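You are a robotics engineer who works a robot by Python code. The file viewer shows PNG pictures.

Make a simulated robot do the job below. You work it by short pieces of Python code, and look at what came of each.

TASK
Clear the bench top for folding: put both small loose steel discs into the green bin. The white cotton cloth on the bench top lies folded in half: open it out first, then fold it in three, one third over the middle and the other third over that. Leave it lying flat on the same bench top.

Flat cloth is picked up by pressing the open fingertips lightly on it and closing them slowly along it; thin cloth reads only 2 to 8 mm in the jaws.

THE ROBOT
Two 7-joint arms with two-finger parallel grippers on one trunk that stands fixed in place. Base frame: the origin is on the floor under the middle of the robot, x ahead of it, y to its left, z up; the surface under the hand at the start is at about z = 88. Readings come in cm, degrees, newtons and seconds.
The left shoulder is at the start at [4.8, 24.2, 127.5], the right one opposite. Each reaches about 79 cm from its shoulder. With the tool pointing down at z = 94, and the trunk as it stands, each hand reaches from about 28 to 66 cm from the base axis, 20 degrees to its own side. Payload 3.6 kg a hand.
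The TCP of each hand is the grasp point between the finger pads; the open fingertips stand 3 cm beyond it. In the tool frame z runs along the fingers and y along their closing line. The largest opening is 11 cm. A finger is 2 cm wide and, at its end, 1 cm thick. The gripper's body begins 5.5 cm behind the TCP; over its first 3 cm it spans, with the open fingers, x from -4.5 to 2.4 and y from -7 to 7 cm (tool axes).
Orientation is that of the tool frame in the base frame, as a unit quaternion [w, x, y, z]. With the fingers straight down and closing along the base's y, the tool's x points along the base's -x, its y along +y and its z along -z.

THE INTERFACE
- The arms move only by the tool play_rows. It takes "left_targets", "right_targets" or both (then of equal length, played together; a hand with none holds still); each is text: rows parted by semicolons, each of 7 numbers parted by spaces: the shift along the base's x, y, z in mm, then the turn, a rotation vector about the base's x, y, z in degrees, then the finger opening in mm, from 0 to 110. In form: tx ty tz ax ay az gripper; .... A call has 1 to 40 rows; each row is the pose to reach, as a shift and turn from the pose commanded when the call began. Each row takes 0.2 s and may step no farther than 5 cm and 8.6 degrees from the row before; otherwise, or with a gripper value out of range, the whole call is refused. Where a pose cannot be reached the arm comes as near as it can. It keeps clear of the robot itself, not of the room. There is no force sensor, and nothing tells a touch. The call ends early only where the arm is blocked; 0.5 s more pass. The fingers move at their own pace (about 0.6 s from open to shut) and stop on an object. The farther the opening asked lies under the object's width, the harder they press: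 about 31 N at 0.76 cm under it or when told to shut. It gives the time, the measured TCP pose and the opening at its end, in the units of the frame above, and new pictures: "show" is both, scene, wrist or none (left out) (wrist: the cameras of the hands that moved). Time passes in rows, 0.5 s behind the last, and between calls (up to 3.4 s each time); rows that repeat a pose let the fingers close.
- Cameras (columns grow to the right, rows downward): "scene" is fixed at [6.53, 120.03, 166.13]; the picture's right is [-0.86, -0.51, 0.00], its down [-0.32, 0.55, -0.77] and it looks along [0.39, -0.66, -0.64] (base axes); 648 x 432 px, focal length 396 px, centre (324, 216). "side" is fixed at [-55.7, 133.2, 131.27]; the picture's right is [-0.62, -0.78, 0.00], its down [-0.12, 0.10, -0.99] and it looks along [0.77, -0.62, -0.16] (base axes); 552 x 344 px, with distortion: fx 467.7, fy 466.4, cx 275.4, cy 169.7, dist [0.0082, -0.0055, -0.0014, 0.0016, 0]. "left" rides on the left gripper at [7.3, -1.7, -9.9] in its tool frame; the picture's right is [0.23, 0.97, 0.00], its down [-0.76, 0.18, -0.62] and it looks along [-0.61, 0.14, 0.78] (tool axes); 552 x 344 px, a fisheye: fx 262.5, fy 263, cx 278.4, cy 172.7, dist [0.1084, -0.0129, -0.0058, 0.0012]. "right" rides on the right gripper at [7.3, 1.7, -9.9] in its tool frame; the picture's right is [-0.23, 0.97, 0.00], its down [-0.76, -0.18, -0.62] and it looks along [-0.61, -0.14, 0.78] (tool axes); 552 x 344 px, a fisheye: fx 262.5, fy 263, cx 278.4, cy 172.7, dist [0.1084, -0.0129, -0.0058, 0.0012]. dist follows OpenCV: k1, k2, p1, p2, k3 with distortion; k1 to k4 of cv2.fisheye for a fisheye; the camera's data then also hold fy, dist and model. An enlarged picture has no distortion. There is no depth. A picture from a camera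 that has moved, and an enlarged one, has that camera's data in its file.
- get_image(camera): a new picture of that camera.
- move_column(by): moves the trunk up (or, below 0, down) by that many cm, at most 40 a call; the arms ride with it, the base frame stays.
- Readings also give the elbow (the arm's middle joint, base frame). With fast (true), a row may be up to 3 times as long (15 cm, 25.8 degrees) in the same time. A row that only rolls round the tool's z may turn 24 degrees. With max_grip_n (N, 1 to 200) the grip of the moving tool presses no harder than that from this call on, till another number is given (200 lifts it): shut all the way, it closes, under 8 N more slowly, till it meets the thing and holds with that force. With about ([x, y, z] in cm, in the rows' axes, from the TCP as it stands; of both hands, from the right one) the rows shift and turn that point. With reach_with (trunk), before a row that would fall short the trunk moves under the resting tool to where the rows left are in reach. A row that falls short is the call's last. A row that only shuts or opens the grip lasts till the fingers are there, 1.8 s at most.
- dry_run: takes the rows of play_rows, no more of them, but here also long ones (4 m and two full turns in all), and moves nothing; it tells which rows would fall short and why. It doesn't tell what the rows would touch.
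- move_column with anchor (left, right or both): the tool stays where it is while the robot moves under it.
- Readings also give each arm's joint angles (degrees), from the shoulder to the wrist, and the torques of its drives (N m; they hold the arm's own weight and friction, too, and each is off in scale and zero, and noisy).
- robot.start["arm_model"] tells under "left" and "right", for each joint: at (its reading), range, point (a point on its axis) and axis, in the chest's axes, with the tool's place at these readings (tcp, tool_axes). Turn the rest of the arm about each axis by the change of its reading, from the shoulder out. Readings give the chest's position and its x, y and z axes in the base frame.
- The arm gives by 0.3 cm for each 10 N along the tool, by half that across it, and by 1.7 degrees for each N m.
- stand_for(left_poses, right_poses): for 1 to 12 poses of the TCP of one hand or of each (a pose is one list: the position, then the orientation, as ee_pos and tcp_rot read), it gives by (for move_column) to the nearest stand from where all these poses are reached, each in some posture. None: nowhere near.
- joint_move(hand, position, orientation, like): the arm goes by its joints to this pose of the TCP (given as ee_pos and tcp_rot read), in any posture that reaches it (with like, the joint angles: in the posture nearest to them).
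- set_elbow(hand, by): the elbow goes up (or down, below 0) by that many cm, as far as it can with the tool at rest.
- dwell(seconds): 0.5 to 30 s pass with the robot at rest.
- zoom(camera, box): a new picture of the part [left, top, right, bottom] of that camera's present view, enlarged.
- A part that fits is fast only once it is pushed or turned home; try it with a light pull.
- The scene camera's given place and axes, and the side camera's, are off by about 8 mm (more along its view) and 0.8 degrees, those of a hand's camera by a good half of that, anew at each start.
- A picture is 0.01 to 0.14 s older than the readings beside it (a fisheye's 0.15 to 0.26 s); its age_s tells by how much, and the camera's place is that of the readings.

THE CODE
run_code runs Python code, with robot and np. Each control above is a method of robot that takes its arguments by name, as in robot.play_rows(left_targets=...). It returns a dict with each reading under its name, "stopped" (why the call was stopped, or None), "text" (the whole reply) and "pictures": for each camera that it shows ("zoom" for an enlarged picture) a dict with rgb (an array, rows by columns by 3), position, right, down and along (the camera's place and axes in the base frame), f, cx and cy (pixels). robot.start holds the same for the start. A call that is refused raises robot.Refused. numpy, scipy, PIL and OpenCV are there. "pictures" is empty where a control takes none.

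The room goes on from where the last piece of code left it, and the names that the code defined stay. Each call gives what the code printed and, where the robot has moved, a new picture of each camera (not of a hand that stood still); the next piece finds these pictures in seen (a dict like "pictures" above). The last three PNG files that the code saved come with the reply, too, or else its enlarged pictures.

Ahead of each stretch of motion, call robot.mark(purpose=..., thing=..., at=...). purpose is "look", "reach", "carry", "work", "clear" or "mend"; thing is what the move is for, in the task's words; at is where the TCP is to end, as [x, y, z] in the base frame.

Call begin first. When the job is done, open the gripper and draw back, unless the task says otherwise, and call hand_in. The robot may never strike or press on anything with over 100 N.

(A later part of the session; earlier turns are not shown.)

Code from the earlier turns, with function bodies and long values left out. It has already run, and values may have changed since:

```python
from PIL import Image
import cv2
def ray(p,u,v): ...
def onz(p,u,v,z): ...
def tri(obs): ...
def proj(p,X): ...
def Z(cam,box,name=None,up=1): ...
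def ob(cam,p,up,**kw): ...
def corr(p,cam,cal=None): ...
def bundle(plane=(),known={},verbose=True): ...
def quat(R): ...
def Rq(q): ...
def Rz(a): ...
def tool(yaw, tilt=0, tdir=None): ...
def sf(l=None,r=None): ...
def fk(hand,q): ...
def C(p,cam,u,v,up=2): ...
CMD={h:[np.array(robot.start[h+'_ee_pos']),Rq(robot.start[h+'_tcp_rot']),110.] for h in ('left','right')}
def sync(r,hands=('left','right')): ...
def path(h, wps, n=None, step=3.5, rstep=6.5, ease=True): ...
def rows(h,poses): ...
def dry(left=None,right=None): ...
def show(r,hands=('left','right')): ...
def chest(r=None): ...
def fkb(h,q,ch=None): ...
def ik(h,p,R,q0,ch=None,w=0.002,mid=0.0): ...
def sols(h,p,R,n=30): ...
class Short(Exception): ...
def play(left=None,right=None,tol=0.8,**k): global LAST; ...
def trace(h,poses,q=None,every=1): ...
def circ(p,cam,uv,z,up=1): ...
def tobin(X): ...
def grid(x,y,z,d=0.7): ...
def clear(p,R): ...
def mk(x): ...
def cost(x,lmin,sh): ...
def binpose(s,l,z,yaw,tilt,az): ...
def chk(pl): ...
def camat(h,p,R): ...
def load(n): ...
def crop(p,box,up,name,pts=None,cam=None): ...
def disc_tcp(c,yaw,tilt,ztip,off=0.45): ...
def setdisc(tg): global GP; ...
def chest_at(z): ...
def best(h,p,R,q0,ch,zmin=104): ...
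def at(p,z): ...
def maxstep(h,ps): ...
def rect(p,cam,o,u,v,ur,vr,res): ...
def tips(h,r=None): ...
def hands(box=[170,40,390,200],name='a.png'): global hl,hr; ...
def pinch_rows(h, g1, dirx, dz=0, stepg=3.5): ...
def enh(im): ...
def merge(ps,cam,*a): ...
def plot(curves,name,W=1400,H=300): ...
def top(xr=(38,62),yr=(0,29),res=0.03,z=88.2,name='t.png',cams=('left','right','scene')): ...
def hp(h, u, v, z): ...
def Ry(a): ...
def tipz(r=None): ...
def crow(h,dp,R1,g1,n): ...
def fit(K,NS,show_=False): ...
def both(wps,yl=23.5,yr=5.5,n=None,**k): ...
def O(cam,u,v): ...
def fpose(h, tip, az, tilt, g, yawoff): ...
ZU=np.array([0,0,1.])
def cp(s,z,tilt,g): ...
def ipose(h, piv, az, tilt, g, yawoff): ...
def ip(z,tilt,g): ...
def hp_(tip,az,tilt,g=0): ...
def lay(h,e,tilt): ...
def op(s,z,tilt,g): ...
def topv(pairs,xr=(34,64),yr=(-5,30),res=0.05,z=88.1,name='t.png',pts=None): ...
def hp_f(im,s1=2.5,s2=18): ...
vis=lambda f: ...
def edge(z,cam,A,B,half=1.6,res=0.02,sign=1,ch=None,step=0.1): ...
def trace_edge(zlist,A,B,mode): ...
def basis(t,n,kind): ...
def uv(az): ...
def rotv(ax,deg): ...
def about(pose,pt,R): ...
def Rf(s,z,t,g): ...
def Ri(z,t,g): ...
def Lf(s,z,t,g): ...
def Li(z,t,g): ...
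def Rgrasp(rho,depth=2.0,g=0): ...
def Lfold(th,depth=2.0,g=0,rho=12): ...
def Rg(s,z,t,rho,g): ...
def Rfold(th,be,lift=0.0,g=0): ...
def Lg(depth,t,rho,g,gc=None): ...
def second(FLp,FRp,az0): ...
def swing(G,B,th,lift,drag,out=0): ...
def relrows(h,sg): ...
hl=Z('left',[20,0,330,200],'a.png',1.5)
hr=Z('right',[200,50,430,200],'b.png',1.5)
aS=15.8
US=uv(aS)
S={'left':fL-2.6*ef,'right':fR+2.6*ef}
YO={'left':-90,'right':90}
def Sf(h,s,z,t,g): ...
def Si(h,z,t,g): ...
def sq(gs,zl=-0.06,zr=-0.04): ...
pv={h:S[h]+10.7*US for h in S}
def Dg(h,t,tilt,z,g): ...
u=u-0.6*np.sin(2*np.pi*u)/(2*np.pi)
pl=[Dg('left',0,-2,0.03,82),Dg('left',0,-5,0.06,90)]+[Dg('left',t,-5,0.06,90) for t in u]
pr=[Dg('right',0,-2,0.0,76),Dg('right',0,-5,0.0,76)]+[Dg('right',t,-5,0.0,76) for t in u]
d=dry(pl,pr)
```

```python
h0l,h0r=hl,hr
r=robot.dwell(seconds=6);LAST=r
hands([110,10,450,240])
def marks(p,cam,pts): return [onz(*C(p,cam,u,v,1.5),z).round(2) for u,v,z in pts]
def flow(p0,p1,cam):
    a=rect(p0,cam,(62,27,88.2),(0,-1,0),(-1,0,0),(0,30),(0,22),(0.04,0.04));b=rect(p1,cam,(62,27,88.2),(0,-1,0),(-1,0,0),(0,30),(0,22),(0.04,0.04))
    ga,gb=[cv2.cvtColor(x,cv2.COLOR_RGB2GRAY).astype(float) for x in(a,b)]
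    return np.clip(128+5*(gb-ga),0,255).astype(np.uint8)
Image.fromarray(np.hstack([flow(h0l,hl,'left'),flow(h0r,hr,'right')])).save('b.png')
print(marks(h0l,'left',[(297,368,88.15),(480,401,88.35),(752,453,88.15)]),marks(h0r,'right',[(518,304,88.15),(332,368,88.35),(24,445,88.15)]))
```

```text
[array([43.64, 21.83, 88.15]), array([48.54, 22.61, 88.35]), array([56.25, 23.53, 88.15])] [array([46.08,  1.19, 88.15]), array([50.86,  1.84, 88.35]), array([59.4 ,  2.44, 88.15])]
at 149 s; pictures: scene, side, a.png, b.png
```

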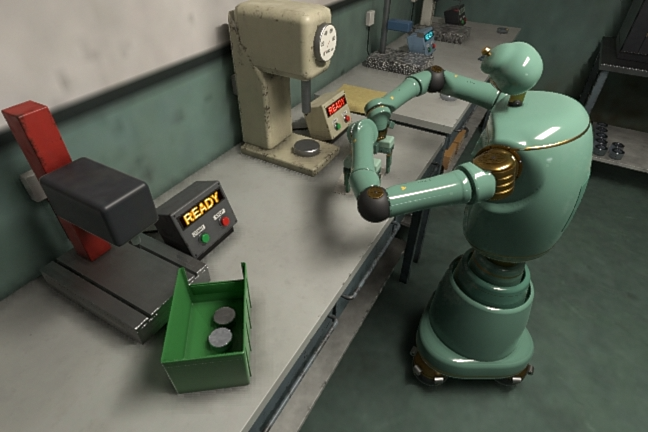

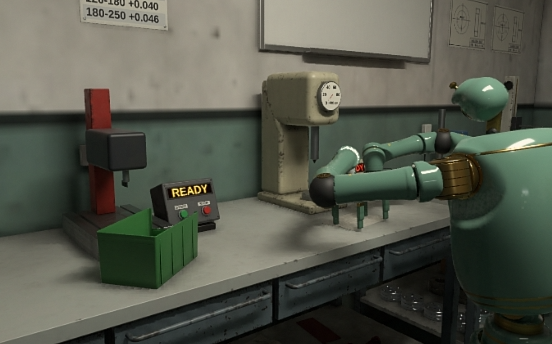

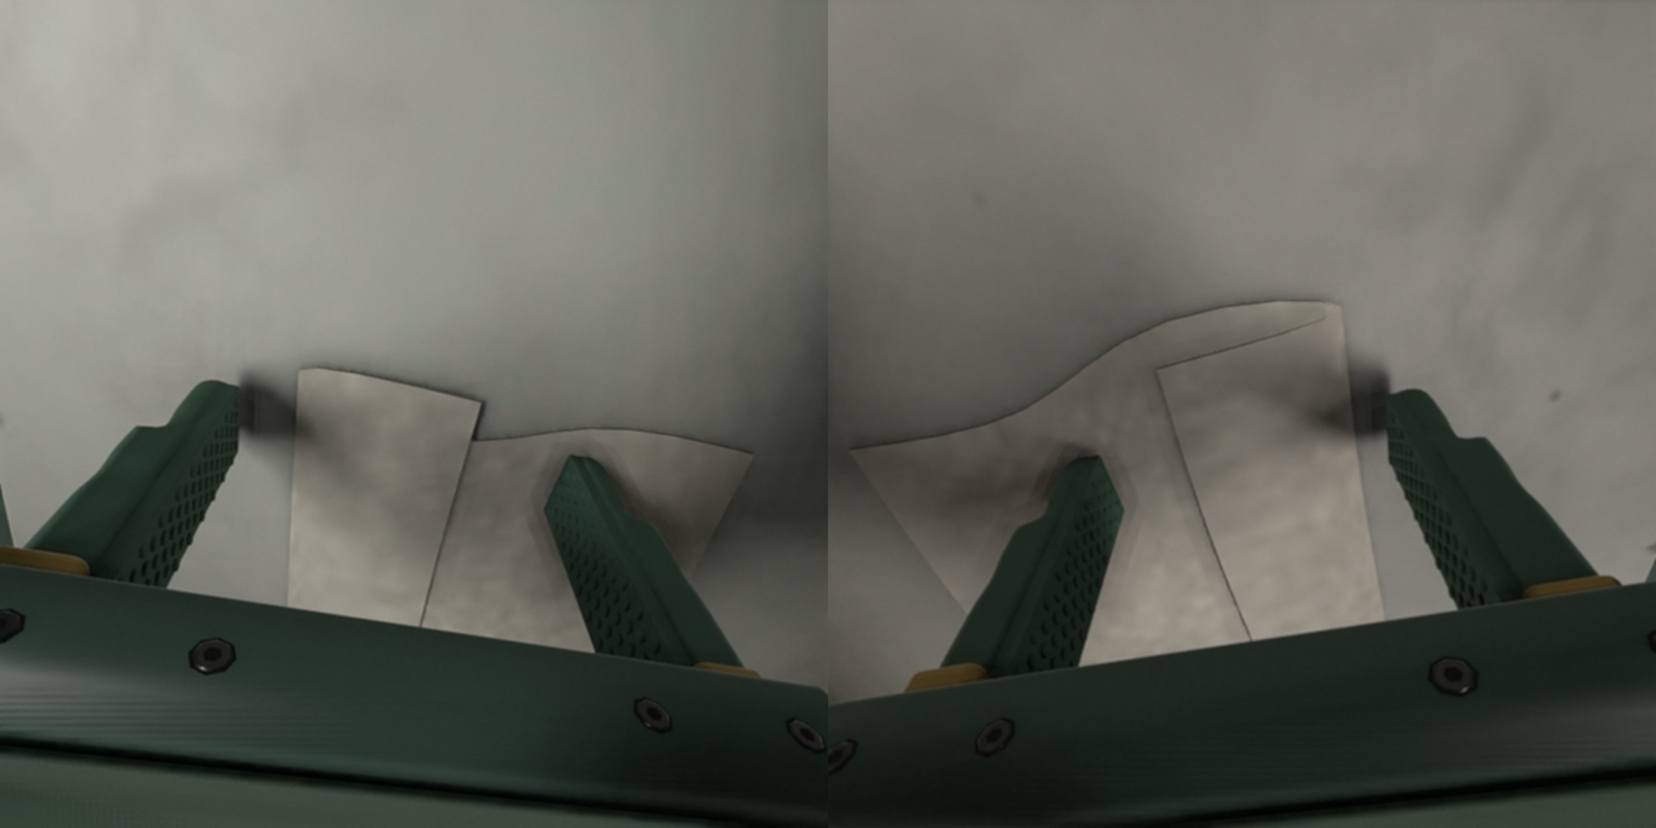

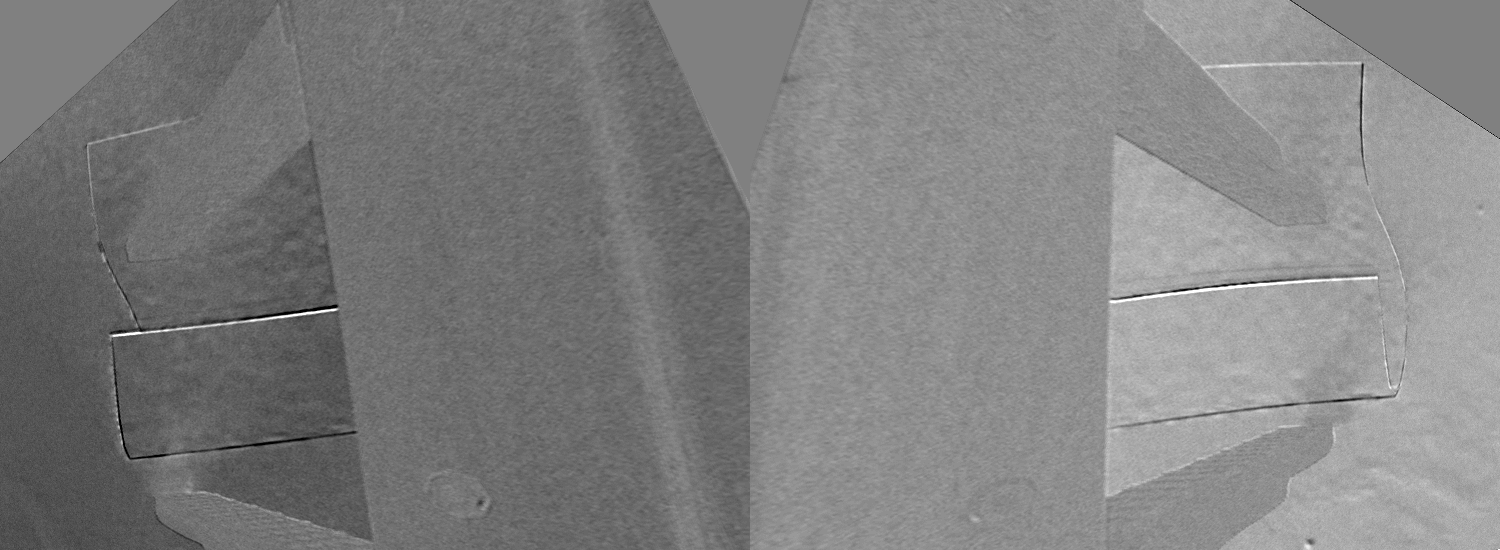

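```python
zl=Z('left',[300,60,480,220]);zr=Z('right',[70,70,250,230])
FLn=np.array([56.3,23.55,88]);FRn=np.array([59.45,2.47,88])
aF=233;UF=uv(aF);aG=182;UG=uv(aG);R0_=FRn+0.45*uv(aG-90)
def Lf(s,z,t,g): return fpose('left',FLn+s*UF+z*ZU,aF,t,g,90)
def Li(z,t,g): return ipose('left',FLn+4.7*UF+z*ZU,aF,t,g,90)
def Rf(s,z,t,g): return fpose('right',R0_+s*UG+z*ZU,aG,t,g,-90)
def Ri(z,t,g): return ipose('right',R0_+5.9*UG+z*ZU,aG,t,g,-90)
def up(h,dz,dx,g): p,R,_=CMD[h];return p+np.array([dx,0,dz]),R,g
pl=path('left',[up('left',1.2,0.1,90),Lf(-0.9,2.2,2.8,48),Lf(-0.9,-0.17,2.8,48)],n=13)
pr=path('right',[up('right',1.2,0.1,76),Rf(-1.0,2.2,2.0,61),Rf(-1.0,-0.2,2.0,61)],n=13)
pl=[(p,R,g) for (p,R,_),g in zip(pl,[90,90,90,82,72,62,54]+[48]*6)];pr=[(p,R,g) for (p,R,_),g in zip(pr,[76,76,76,76,71,66]+[61]*7)]
for h,ps in(('left',pl),('right',pr)): print(h,[round(min((p+R@np.array([0,s*(g/20+.4),3]))[2] for s in(1,-1))-88,2) for p,R,g in ps],[round(p[0],1) for p,R,g in ps])
print(maxstep('left',pl),maxstep('right',pr));d=dry(pl,pr)
if d['text'].startswith('every'):
    robot.mark(purpose='reach',thing='white cotton cloth',at=list(map(float,pl[-1][0])))
    r=play(pl,pr);tipz()
    hands([170,30,400,200]);e1=Z('side',[300,195,400,245],'b.png',2)
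    zl=Z('left',[30,0,400,240]);zr=Z('right',[170,20,520,260]);topv([(zl,'left'),(zr,'right')],name='t.png')
```

```text
left [np.float64(1.32), np.float64(1.42), np.float64(1.53), np.float64(1.68), np.float64(1.83), np.float64(1.96), np.float64(2.06), np.float64(2.13), np.float64(2.16), np.float64(2.17), np.float64(2.18), np.float64(1.71), np.float64(-0.19)] [np.float64(47.5), np.float64(47.8), np.float64(48.3), np.float64(49.1), np.float64(50.2), np.float64(51.4), np.float64(52.7), np.float64(53.9), np.float64(54.7), np.float64(55.3), np.float64(55.5), np.float64(55.5), np.float64(55.5)]
right [np.float64(0.78), np.float64(1.25), np.float64(1.41), np.float64(1.57), np.float64(1.76), np.float64(1.93), np.float64(2.07), np.float64(2.14), np.float64(2.18), np.float64(2.12), np.float64(1.46), np.float64(0.59), np.float64(-0.21)] [np.float64(49.3), np.float64(49.4), np.float64(49.7), np.float64(50.5), np.float64(51.9), np.float64(53.5), np.float64(55.2), np.float64(56.6), np.float64(57.4), np.float64(57.5), np.float64(57.5), np.float64(57.5), np.float64(57.5)]
(np.float64(1.9020075744983558), np.float64(8.626302400563102)) (np.float64(1.7543734359967393), np.float64(0.7566425608769158))
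every row is in reach
t 152.1 stopped None
left [55.41 22.53 91.08] err [-0.08  0.06  0.14] rot [ 0.39 -0.7   0.28] w 4.87 elbow [34.99, 43.06, 107.2] 
  q [94.9, 42.3, -78.1, 93.3, 125.8, -117.8, 53.2] tau [10.4, 1.01, 5.64, -0.06, 0.1, 0.1, -0.08]
right [57.29  2.76 91.19] err [-0.2  -0.09  0.29] rot [-0.03 -0.46  0.27] w 6.16 elbow [41.12, -20.6, 113.74] 
  q [111.4, -1.6, -104.8, 60.4, -104.2, 98.7, 117.2] tau [16.5, 3.15, 4.9, -1.56, -0.05, 0.18, 0.18]
["left joints allow a turn about the tool's z of: [250.0, -150.0]", "right joints allow a turn about the tool's z of: [60.0, -290.0]"]
chest [8.22, -0.01, 110.7]
left tips [53.86 20.42 88.17] [56.86 24.45 87.99]
right tips [60.37  2.88 88.11] [54.05  2.63 88.28]
at 152 s; pictures: scene, right, left, side, a.png, b.png, t.png
```

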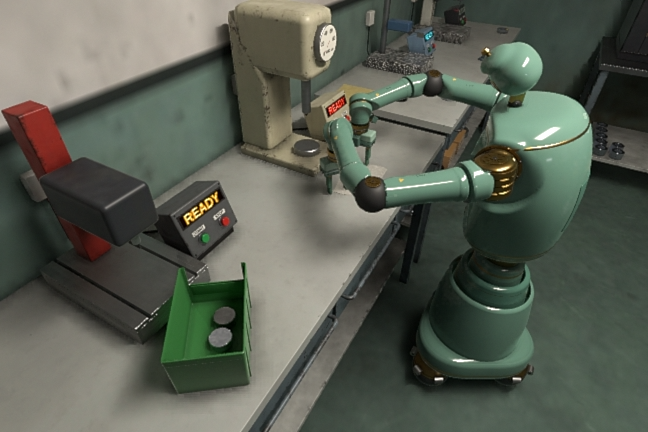

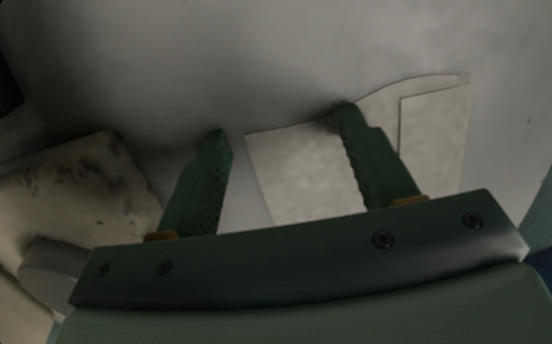

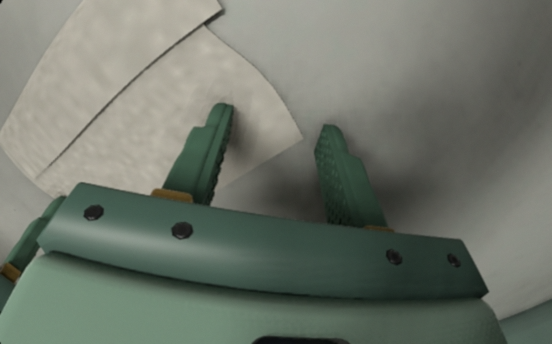

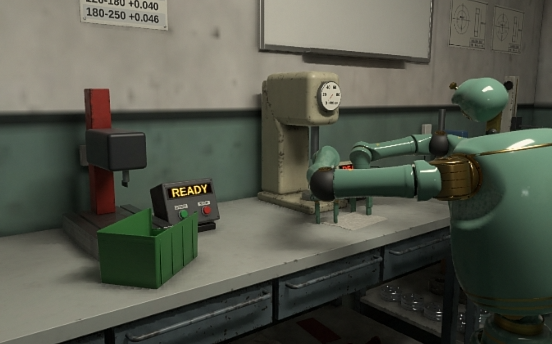

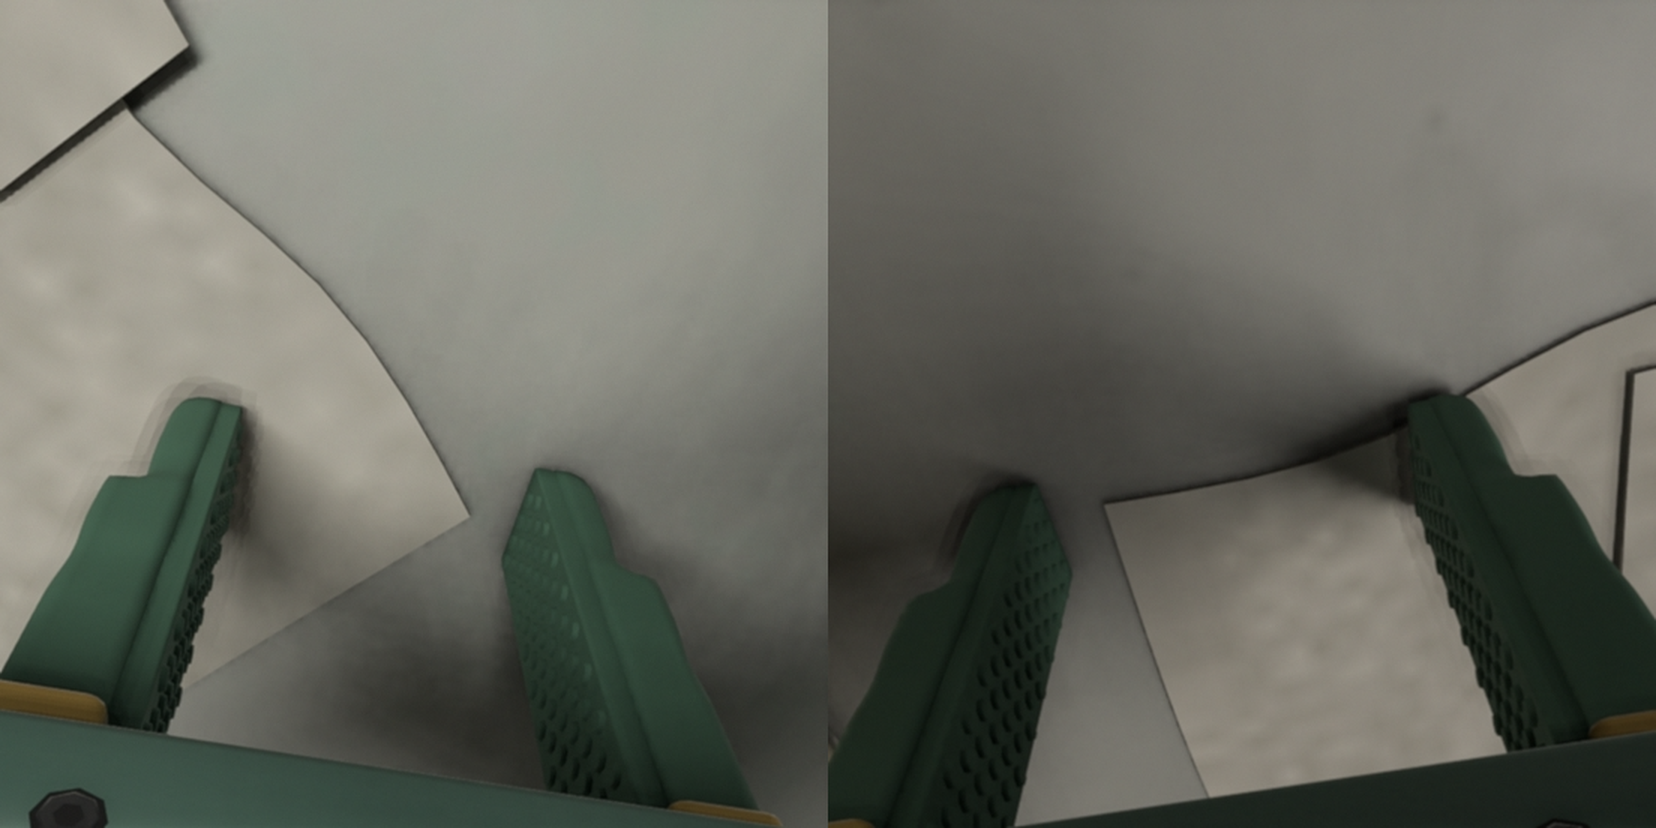

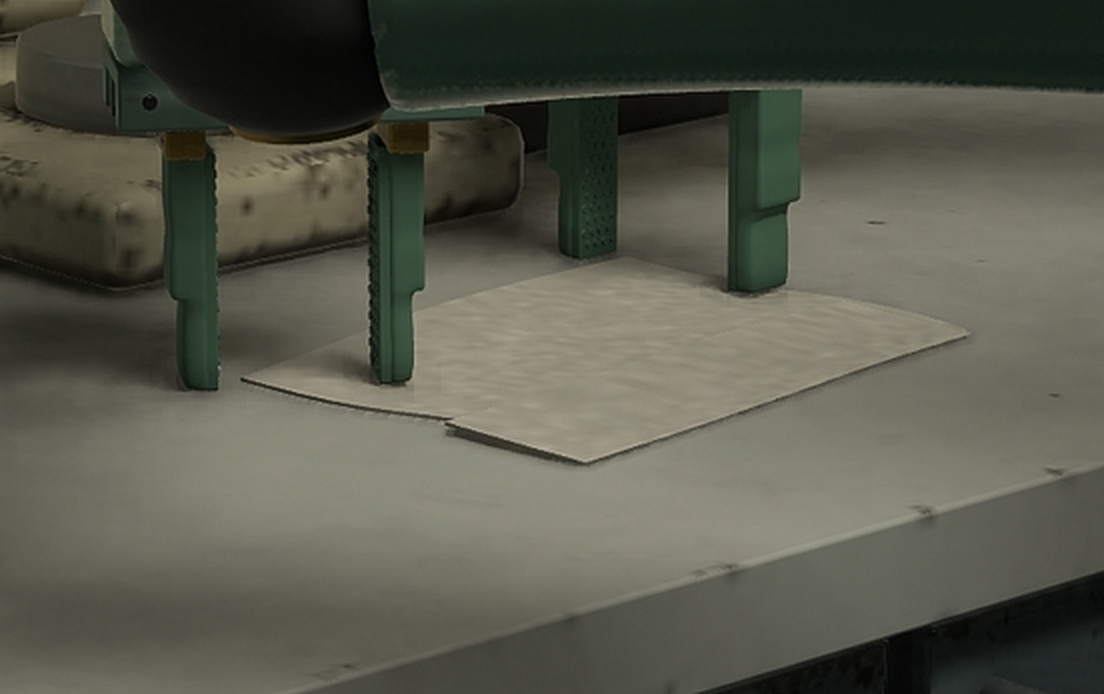

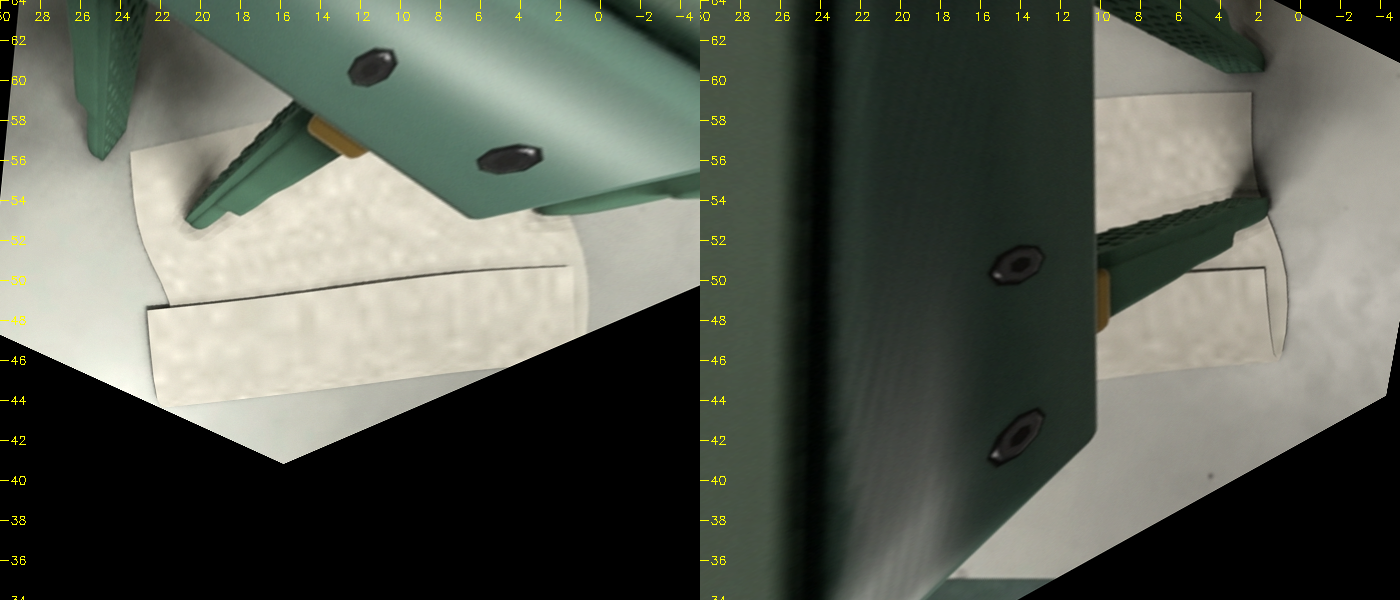

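```python
gl_=[48,44,40,36,32,28];gr_=[61,56,51,46,42,39]
pl=[(*Li(0.05,2.9+0.12*i,gl_[i+1])[:2],gl_[i]) for i in range(5)]+[Li(0.05,3.4,28),Li(0.06,-4.5,28),Li(0.08,-12,28),Li(0.1,-20,28)]
pr=[(*Ri(0.03,2.0+0.15*i,gr_[i+1])[:2],gr_[i]) for i in range(5)]+[Ri(0.03,2.6,39),Ri(0.03,-5.6,39),Ri(0.05,-13.8,39),Ri(0.07,-22,39)]
print(maxstep('left',pl),maxstep('right',pr));d=dry(pl,pr)
if d['text'].startswith('every'):
    robot.mark(purpose='work',thing='white cotton cloth',at=list(map(float,pl[-1][0])))
    r=play(pl,pr);tipz()
    hands([170,30,400,200]);e1=Z('side',[305,195,390,245],'b.png',2)
```

```text
(np.float64(0.5262763565469007), np.float64(7.999999999999997)) (np.float64(0.5930225443699125), np.float64(8.200000000000001))
every row is in reach
t 154.8 stopped None
left [54.17 20.59 91.84] err [ 0.07 -0.04  0.17] rot [ 0.44 -0.59  0.46] w 2.72 elbow [36.62, 40.82, 109.87] 
  q [101.6, 37.6, -89.5, 105.9, 114.8, -125.1, 74.1] tau [10.75, 0.1, 6.1, -0.74, -0.07, 0.15, -0.09]
right [54.84  2.67 92.01] err [-0.12 -0.09  0.13] rot [ 0.22  0.07 -0.14] w 3.85 elbow [40.9, -24.66, 117.12] 
  q [116.5, 6.3, -107.2, 91.8, -123.8, 84.8, 151.8] tau [15.18, 2.62, 5.54, -1.99, -0.16, -0.33, 0.03]
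["left joints allow a turn about the tool's z of: [260.0, -110.0]", "right joints allow a turn about the tool's z of: [40.0, -330.0]"]
chest [8.18, 0.04, 110.98]
left tips [54.01 20.35 88.52] [55.61 22.52 89.54]
right tips [57.82  2.77 89.98] [54.1   2.66 88.48]
at 155 s; pictures: scene, right, left, side, a.png, b.png
```

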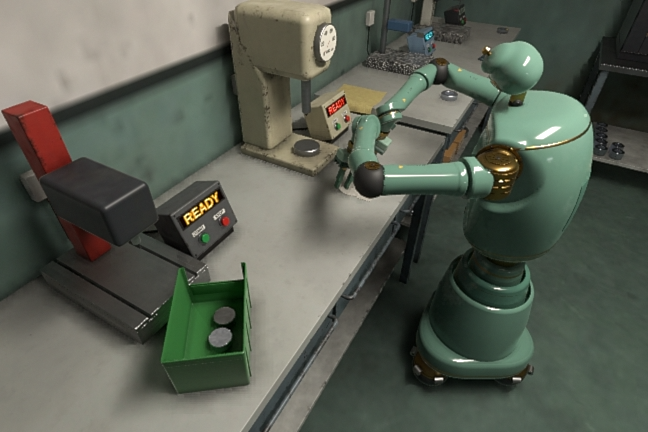

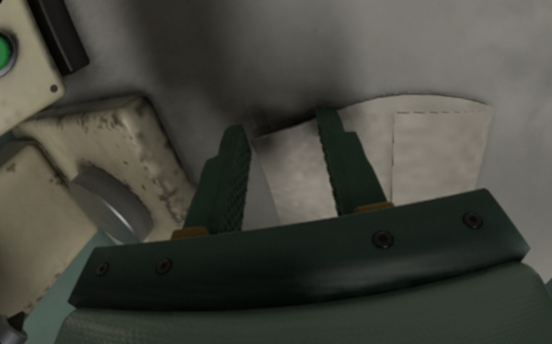

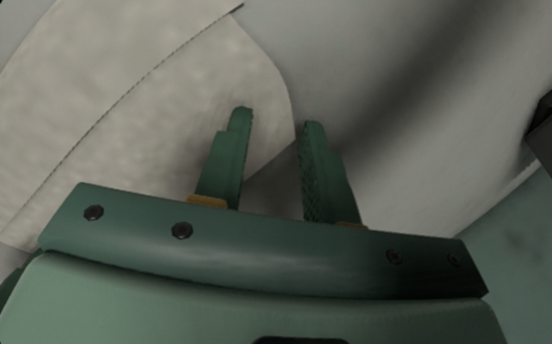

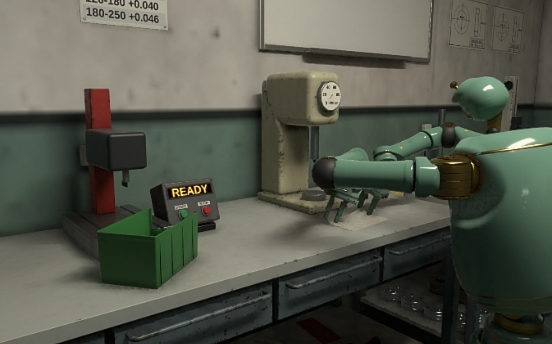

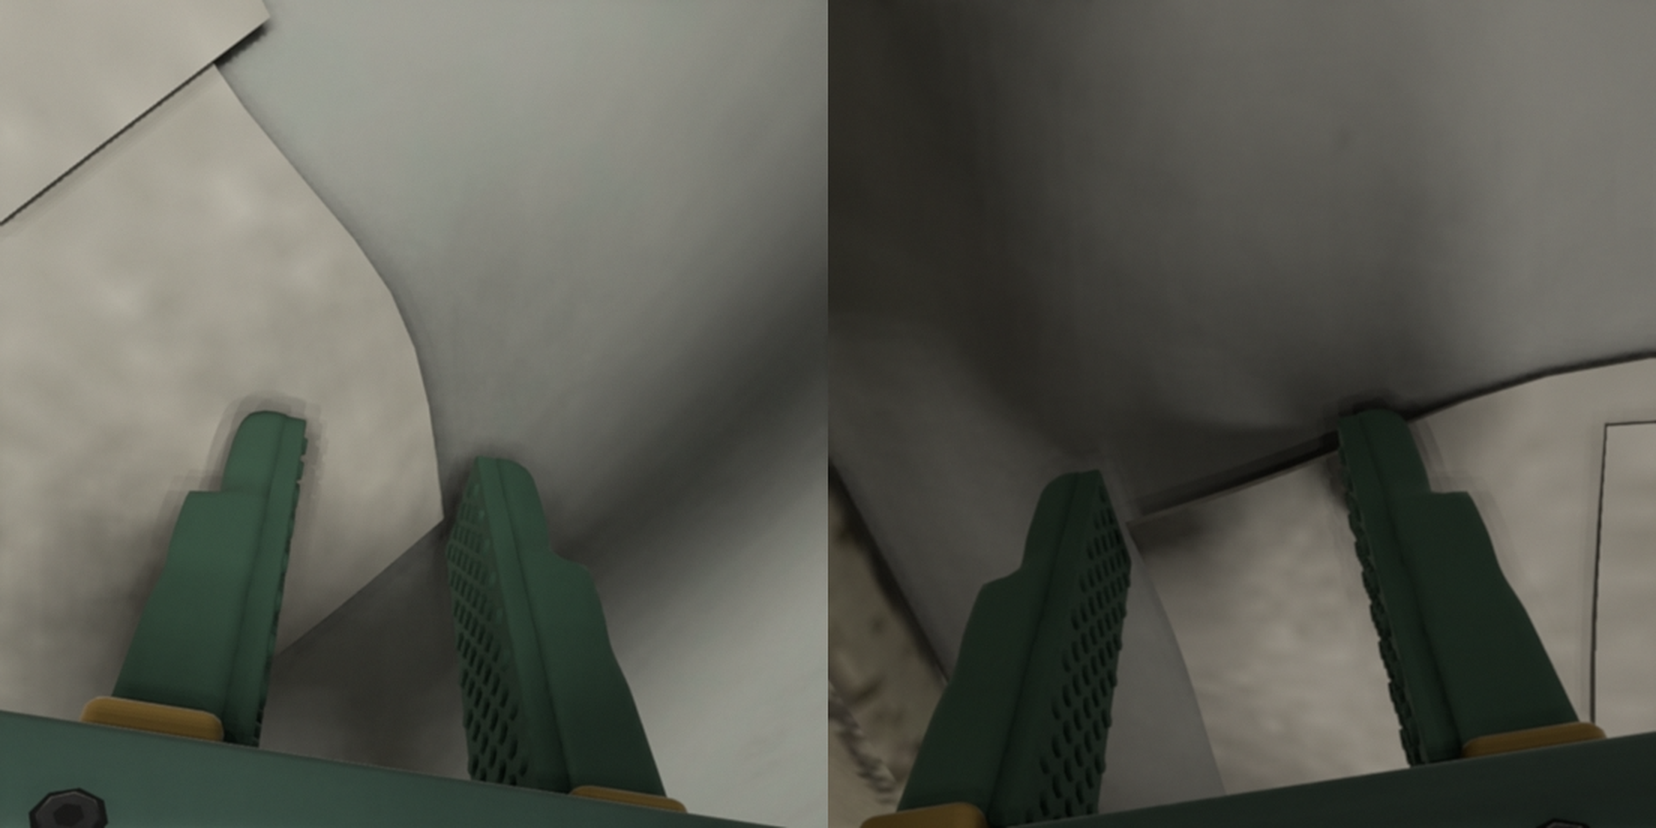

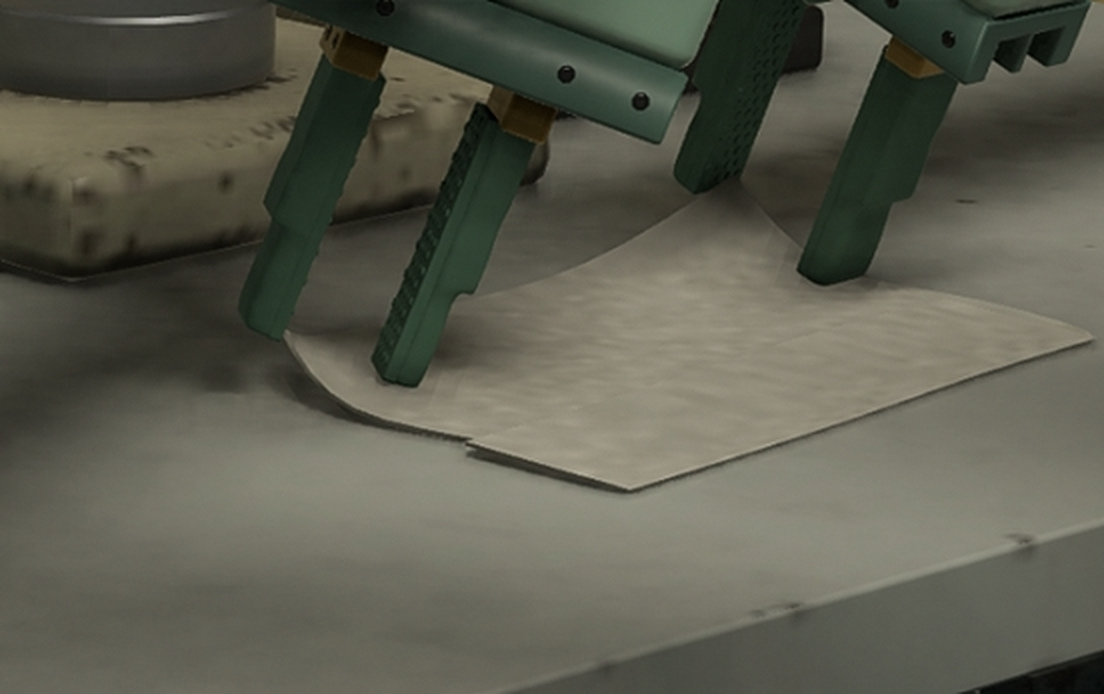

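```python
pl=[Lf(1.7,1.75,-18,28),Lf(2.05,2.1,-12,28),Lf(2.4,2.3,-5,28),Lf(2.7,2.3,2,28),Lf(3.0,2.2,7,28)]
pr=[Rf(1.95,2.25,-21,39),Rf(2.35,2.6,-17,39),Rf(2.75,2.9,-12,39),Rf(3.15,3.1,-6,39),Rf(3.55,3.15,0,39)]
print(maxstep('left',pl),maxstep('right',pr));d=dry(pl,pr)
if d['text'].startswith('every'):
    robot.mark(purpose='work',thing='white cotton cloth',at=list(map(float,pl[-1][0])))
    r=play(pl,pr);tipz()
    hands([170,30,400,200]);e1=Z('side',[305,195,390,245],'b.png',2)
    zl=Z('left',[30,0,400,240]);zr=Z('right',[170,20,520,260]);topv([(zl,'left'),(zr,'right')],name='t.png')
```

```text
(np.float64(0.5821517329395393), np.float64(7.000000000000002)) (np.float64(0.5997811480455089), np.float64(6.0))
every row is in reach
t 156.3 stopped None
left [53.78 20.25 93.47] err [-0.1  -0.09  0.12] rot [ 0.21 -0.44  0.58] w 2.74 elbow [35.38, 42.91, 108.06] 
  q [97.5, 41.8, -78.0, 94.8, 133.1, -119.1, 57.0] tau [12.2, 0.36, 7.3, -0.55, 0.37, 0.25, -0.11]
right [53.68  2.64 94.16] err [-0.26 -0.09  0.01] rot [-0.01  0.32  0.11] w 3.84 elbow [40.5, -22.95, 116.84] 
  q [116.5, 3.1, -103.6, 74.7, -103.4, 98.0, 126.8] tau [18.68, 2.41, 6.66, -2.29, -0.02, -0.12, 0.05]
["left joints allow a turn about the tool's z of: [260.0, -150.0]", "right joints allow a turn about the tool's z of: [50.0, -300.0]"]
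chest [8.43, -0.04, 110.59]
left tips [52.73 18.81 90.66] [54.44 21.13 90.32]
right tips [55.66  2.71 91.15] [51.66  2.57 91.17]
at 156 s; pictures: scene, right, left, side, a.png, b.png, t.png
```

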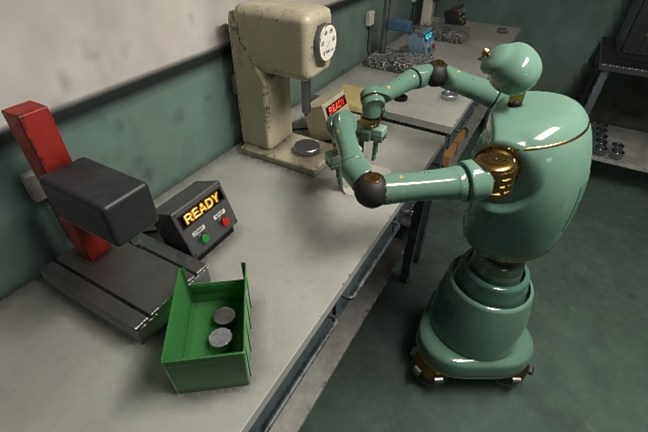

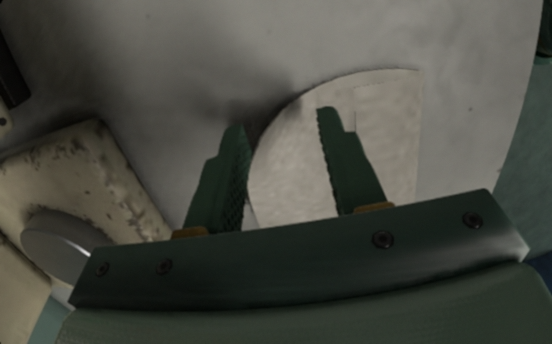

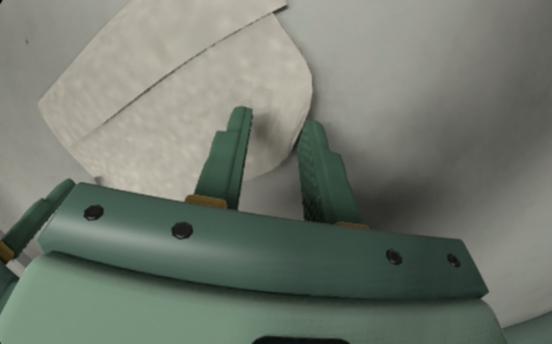

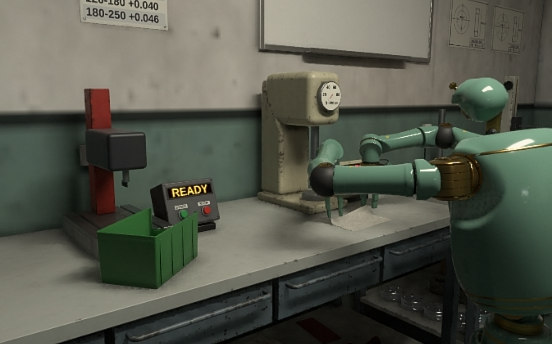

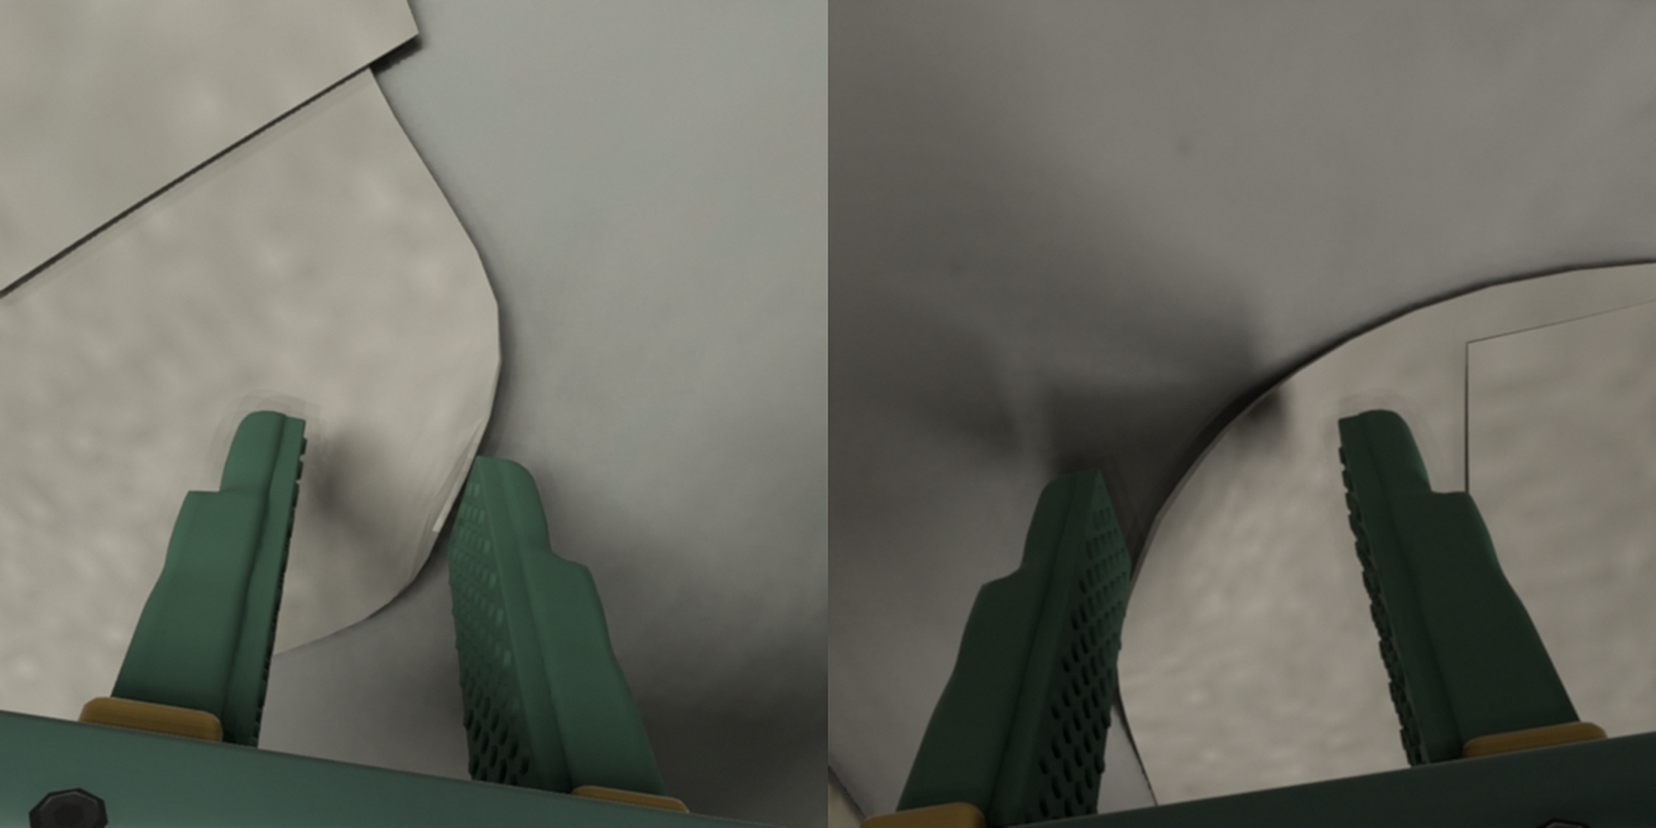

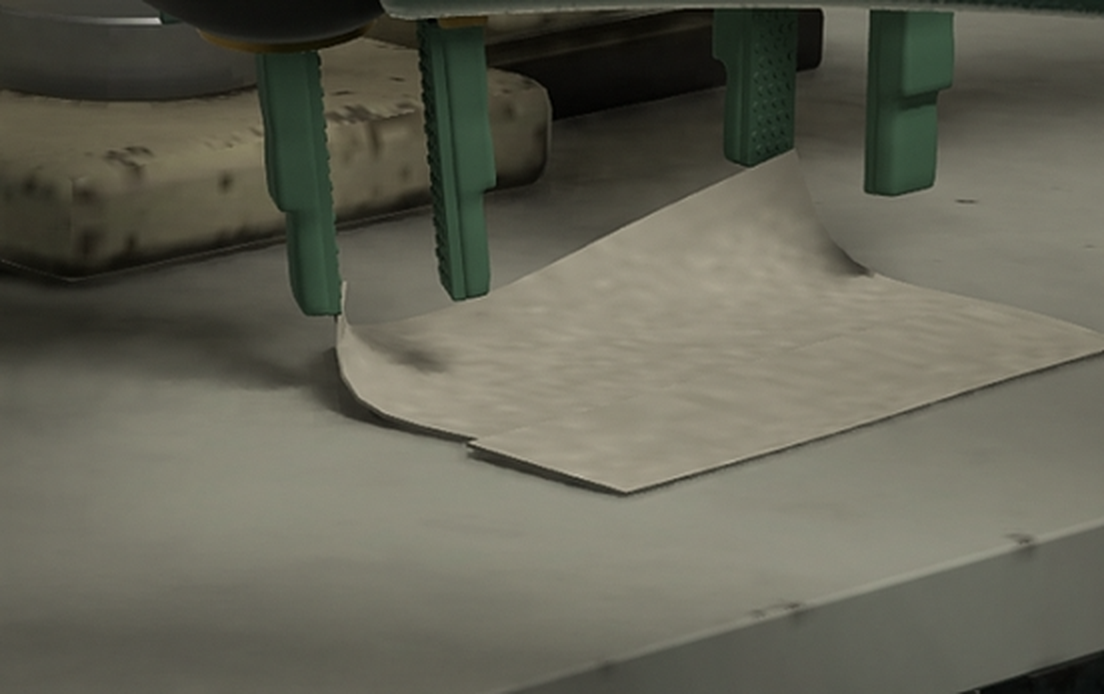

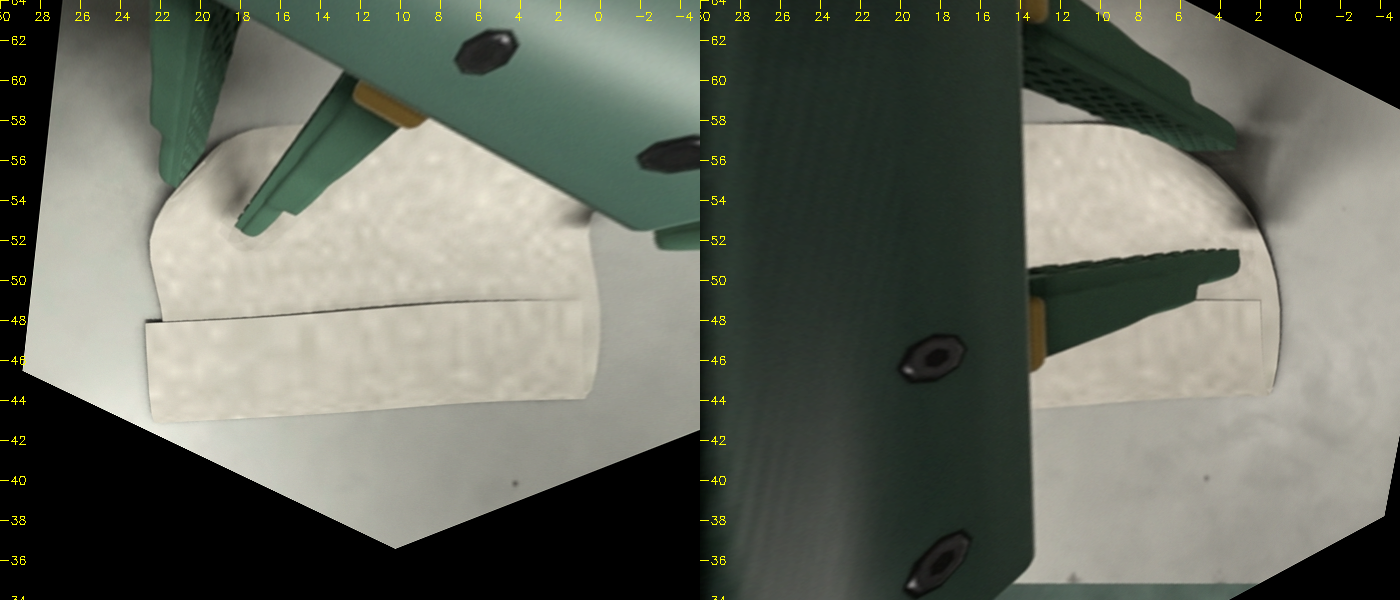

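```python
aLp=tri([C(e1,'side',344,282),C(hl,'left',436,530,1.5)]);aRp=tri([C(e1,'side',795,150),C(hr,'right',329,520,1.5)])
print(aLp,aRp)
for h,a in(('left',aLp[0]),('right',aRp[0])): print(h,'in tool',Rq(LAST[h+'_tcp_rot']).T@(a-np.array(LAST[h+'_ee_pos'])))
hr2=Z('right',[225,100,305,180],'a.png',1.6);s2=Z('side',[353,198,383,222],'b.png',1.6)
for z_ in(90.9,91.1,91.3,91.5,91.7):
    p=onz(*C(e1,'side',795,150),z_);print(p,Rq(LAST['right_tcp_rot']).T@(p-np.array(LAST['right_ee_pos'])),proj(corr(hr2,'right'),p[None])*1.6)
print([onz(*C(hl,'left',u,v,1.5),88.15).round(2) for u,v in[(498,303),(477,247),(500,362),(413,581),(368,619)]])
```

```text
(array([54.6 , 20.63, 90.79]), [0.08, 0.08]) (array([54.94,  2.58, 91.72]), [0.03, 0.03])
left in tool [-0.42  1.09  2.57]
right in tool [ 0.11 -1.27  2.43]
[57.19 -0.12 90.9 ] [ 2.89 -3.42  3.24] [[-196.65  -61.2 ]]
[56.63  0.54 91.1 ] [ 2.21 -2.89  3.04] [[-43.15  66.99]]
[56.07  1.21 91.3 ] [ 1.52 -2.35  2.85] [[106.21 191.72]]
[55.5   1.87 91.5 ] [ 0.84 -1.81  2.65] [[251.58 313.13]]
[54.94  2.53 91.7 ] [ 0.15 -1.27  2.45] [[393.12 431.34]]
[array([52.01, 22.57, 88.15]), array([51.  , 22.55, 88.15]), array([53.01, 22.26, 88.15]), array([56.94, 18.88, 88.15]), array([57.57, 17.5 , 88.15])]
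at 156 s; pictures: a.png, b.png
```

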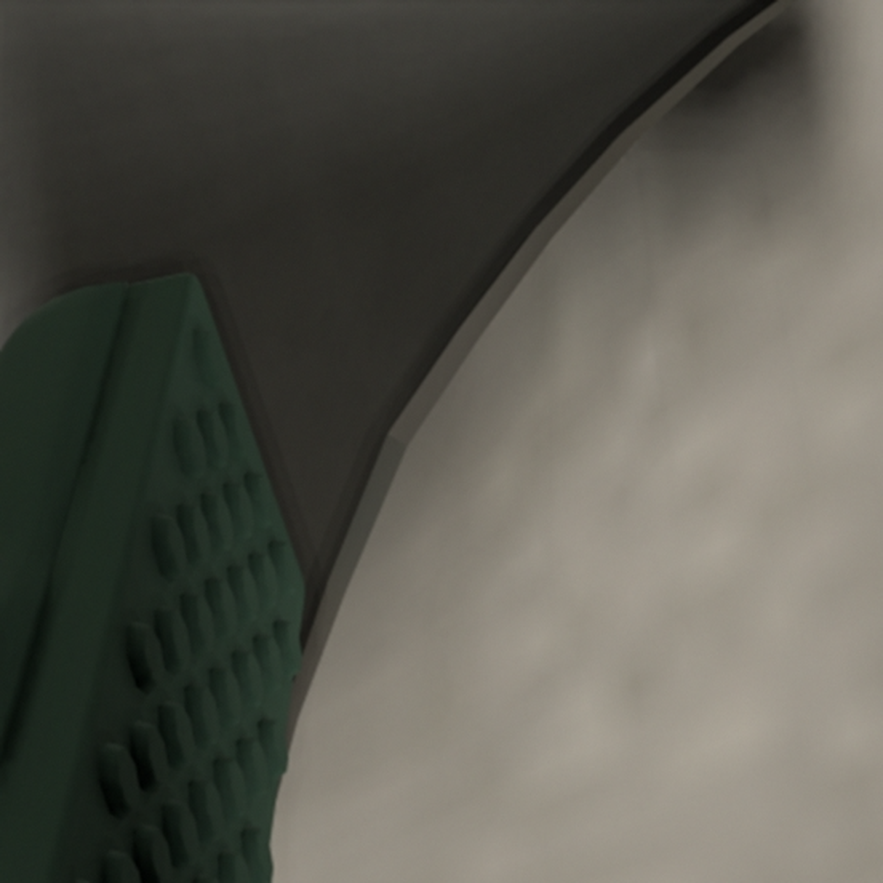

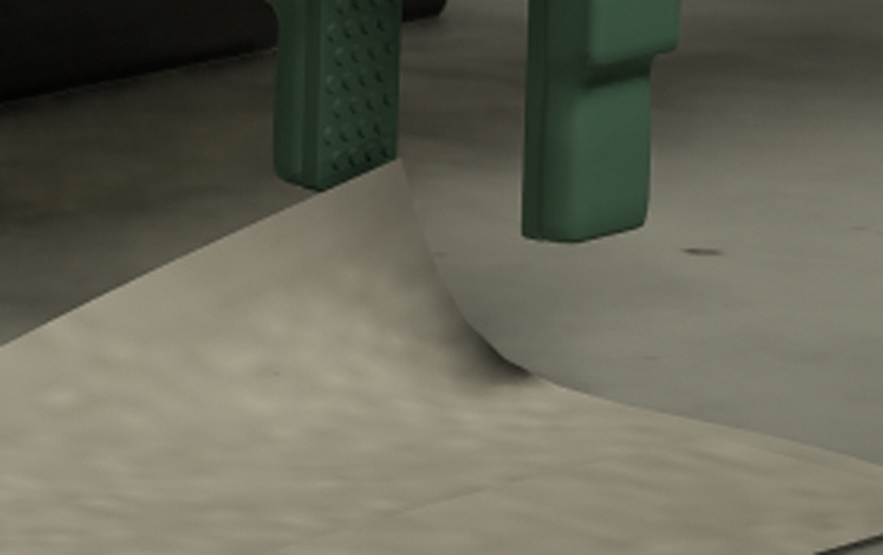

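```python
offL=0.35*uv(aF+90);apx=aLp[0].copy()
def Lg(s,z,t,rho,g,gc=None):
    P=fpose('left',FLn+offL+s*UF+z*ZU,aF,t,g,90);P=about(P,apx,rotv(UF,-rho));return P[0],P[1],g if gc is None else gc
pl=[Lg(2.95,1.8,6,5,28),Lg(2.95,1.35,5,11,28),Lg(2.95,1.1,4,16,20,28),Lg(3.0,1.1,3,18,12,20),Lg(3.0,1.1,2,18,5,12),Lg(3.0,1.1,2,18,2,5)]+[Lg(3.0,1.1,2,18,2,0)]*3
p,R,g=CMD['right'];pad=p+R@np.array([0,-1.95,3]);print('pad',pad)
ct=np.array([pad[0],pad[1]-0.1,91.45])
def Rg(depth,t,rho,g,gc=None):
    zt=tool(aG-90,t,aG)[:,2];P=fpose('right',ct+depth*zt,aG,t,g,-90);P=about(P,ct,rotv(UG,-rho));return P[0],P[1],g if gc is None else gc
pr=[Rg(0.7,4,2,39),Rg(1.1,8,5,39),Rg(1.5,12,8,39),Rg(1.7,14,10,31,39),Rg(1.7,14,10,22,31),Rg(1.7,14,10,13,22),Rg(1.7,14,10,5,13),Rg(1.7,14,10,2,5),Rg(1.7,14,10,2,0)]
print(maxstep('left',pl),maxstep('right',pr));trace('left',pl,every=4);q_=trace('right',pr,every=4)
trace('right',[about(pr[-1],np.array([54.3,2.2,88.1]),rotv(uv(aG+90),t)) for t in(20,40,55,65)],q=q_)
d=dry(pl,pr)
if d['text'].startswith('every'):
    robot.mark(purpose='reach',thing='white cotton cloth',at=list(map(float,pl[-1][0])))
    r=play(pl,pr);tipz()
    hands([170,30,400,200]);e1=Z('side',[305,195,395,250],'b.png',2)
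    zl=Z('left',[30,0,400,240]);zr=Z('right',[170,20,520,260]);topv([(zl,'left'),(zr,'right')],name='t.png')
```

```text
pad [55.89  2.8  91.15]
(np.float64(0.6826617220340382), np.float64(6.082687397527071)) (np.float64(0.4737609455899876), np.float64(4.9996343993333285))
1 [54.3  20.01 92.93] [ 100.   38.  -82.   90.  137. -123.   58.] 0.00 [ 37.  41. 109.]
5 [55.01 20.58 92.06] [ 105.   30.  -92.   78.  147. -134.   62.] 0.00 [ 39.  37. 111.]
9 [55.1  20.7  92.05] [ 105.   30.  -92.   78.  147. -134.   62.] 0.00 [ 39.  37. 111.]
1 [54.11  2.55 93.88] [ 115.    3. -103.   71. -101.   99.  123.] 0.00 [ 41. -23. 116.]
5 [55.14  2.4  92.95] [ 110.    3. -100.   60.  -94.  103.  109.] 0.00 [ 41. -23. 113.]
9 [56.11  2.48 92.72] [ 110.    1. -101.   56.  -94.  104.  106.] 0.00 [ 41. -22. 113.]
1 [54.42  2.42 93.06] [ 111.   11.  -97.   84. -110.   88.  132.] 0.00 [ 41. -27. 114.]
2 [52.72  2.36 92.81] [ 111.   15.  -99.  104. -135.   84.  154.] 0.00 [ 41. -30. 114.]
3 [51.56  2.32 92.24] [ 112.   14. -105.  115. -157.   88.  168.] 0.00 [ 41. -29. 114.]
4 [50.88  2.3  91.7 ] [ 115.   12. -110.  117. -164.   90.  172.] 2.34 [ 41. -28. 115.]
every row is in reach
t 158.7 stopped None
left [55.03 20.57 92.  ] err [-0.07 -0.13 -0.05] rot [ 0.48 -0.16  0.5 ] w 0.23 elbow [38.77, 36.86, 110.82] 
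  q [104.9, 29.6, -92.8, 78.1, 146.9, -134.2, 62.6] tau [13.7, -1.15, 6.07, -0.79, 0.29, -0.01, -0.07]
right [55.94  2.22 92.84] err [-0.17 -0.26  0.12] rot [-0.17  0.23  0.25] w 0.19 elbow [41.39, -21.93, 113.36] 
  q [109.9, 1.3, -101.4, 55.9, -93.5, 104.0, 105.8] tau [19.0, 1.94, 4.93, -1.57, -0.02, -0.19, 0.11]
["left joints allow a turn about the tool's z of: [260.0, -140.0]", "right joints allow a turn about the tool's z of: [60.0, -270.0]"]
chest [8.41, -0.02, 110.59]
left tips [54.12 20.9  89.16] [54.34 21.22 89.15]
right tips [55.35  2.7  89.93] [55.01  2.67 90.02]
at 159 s; pictures: scene, right, left, side, a.png, b.png, t.png
```

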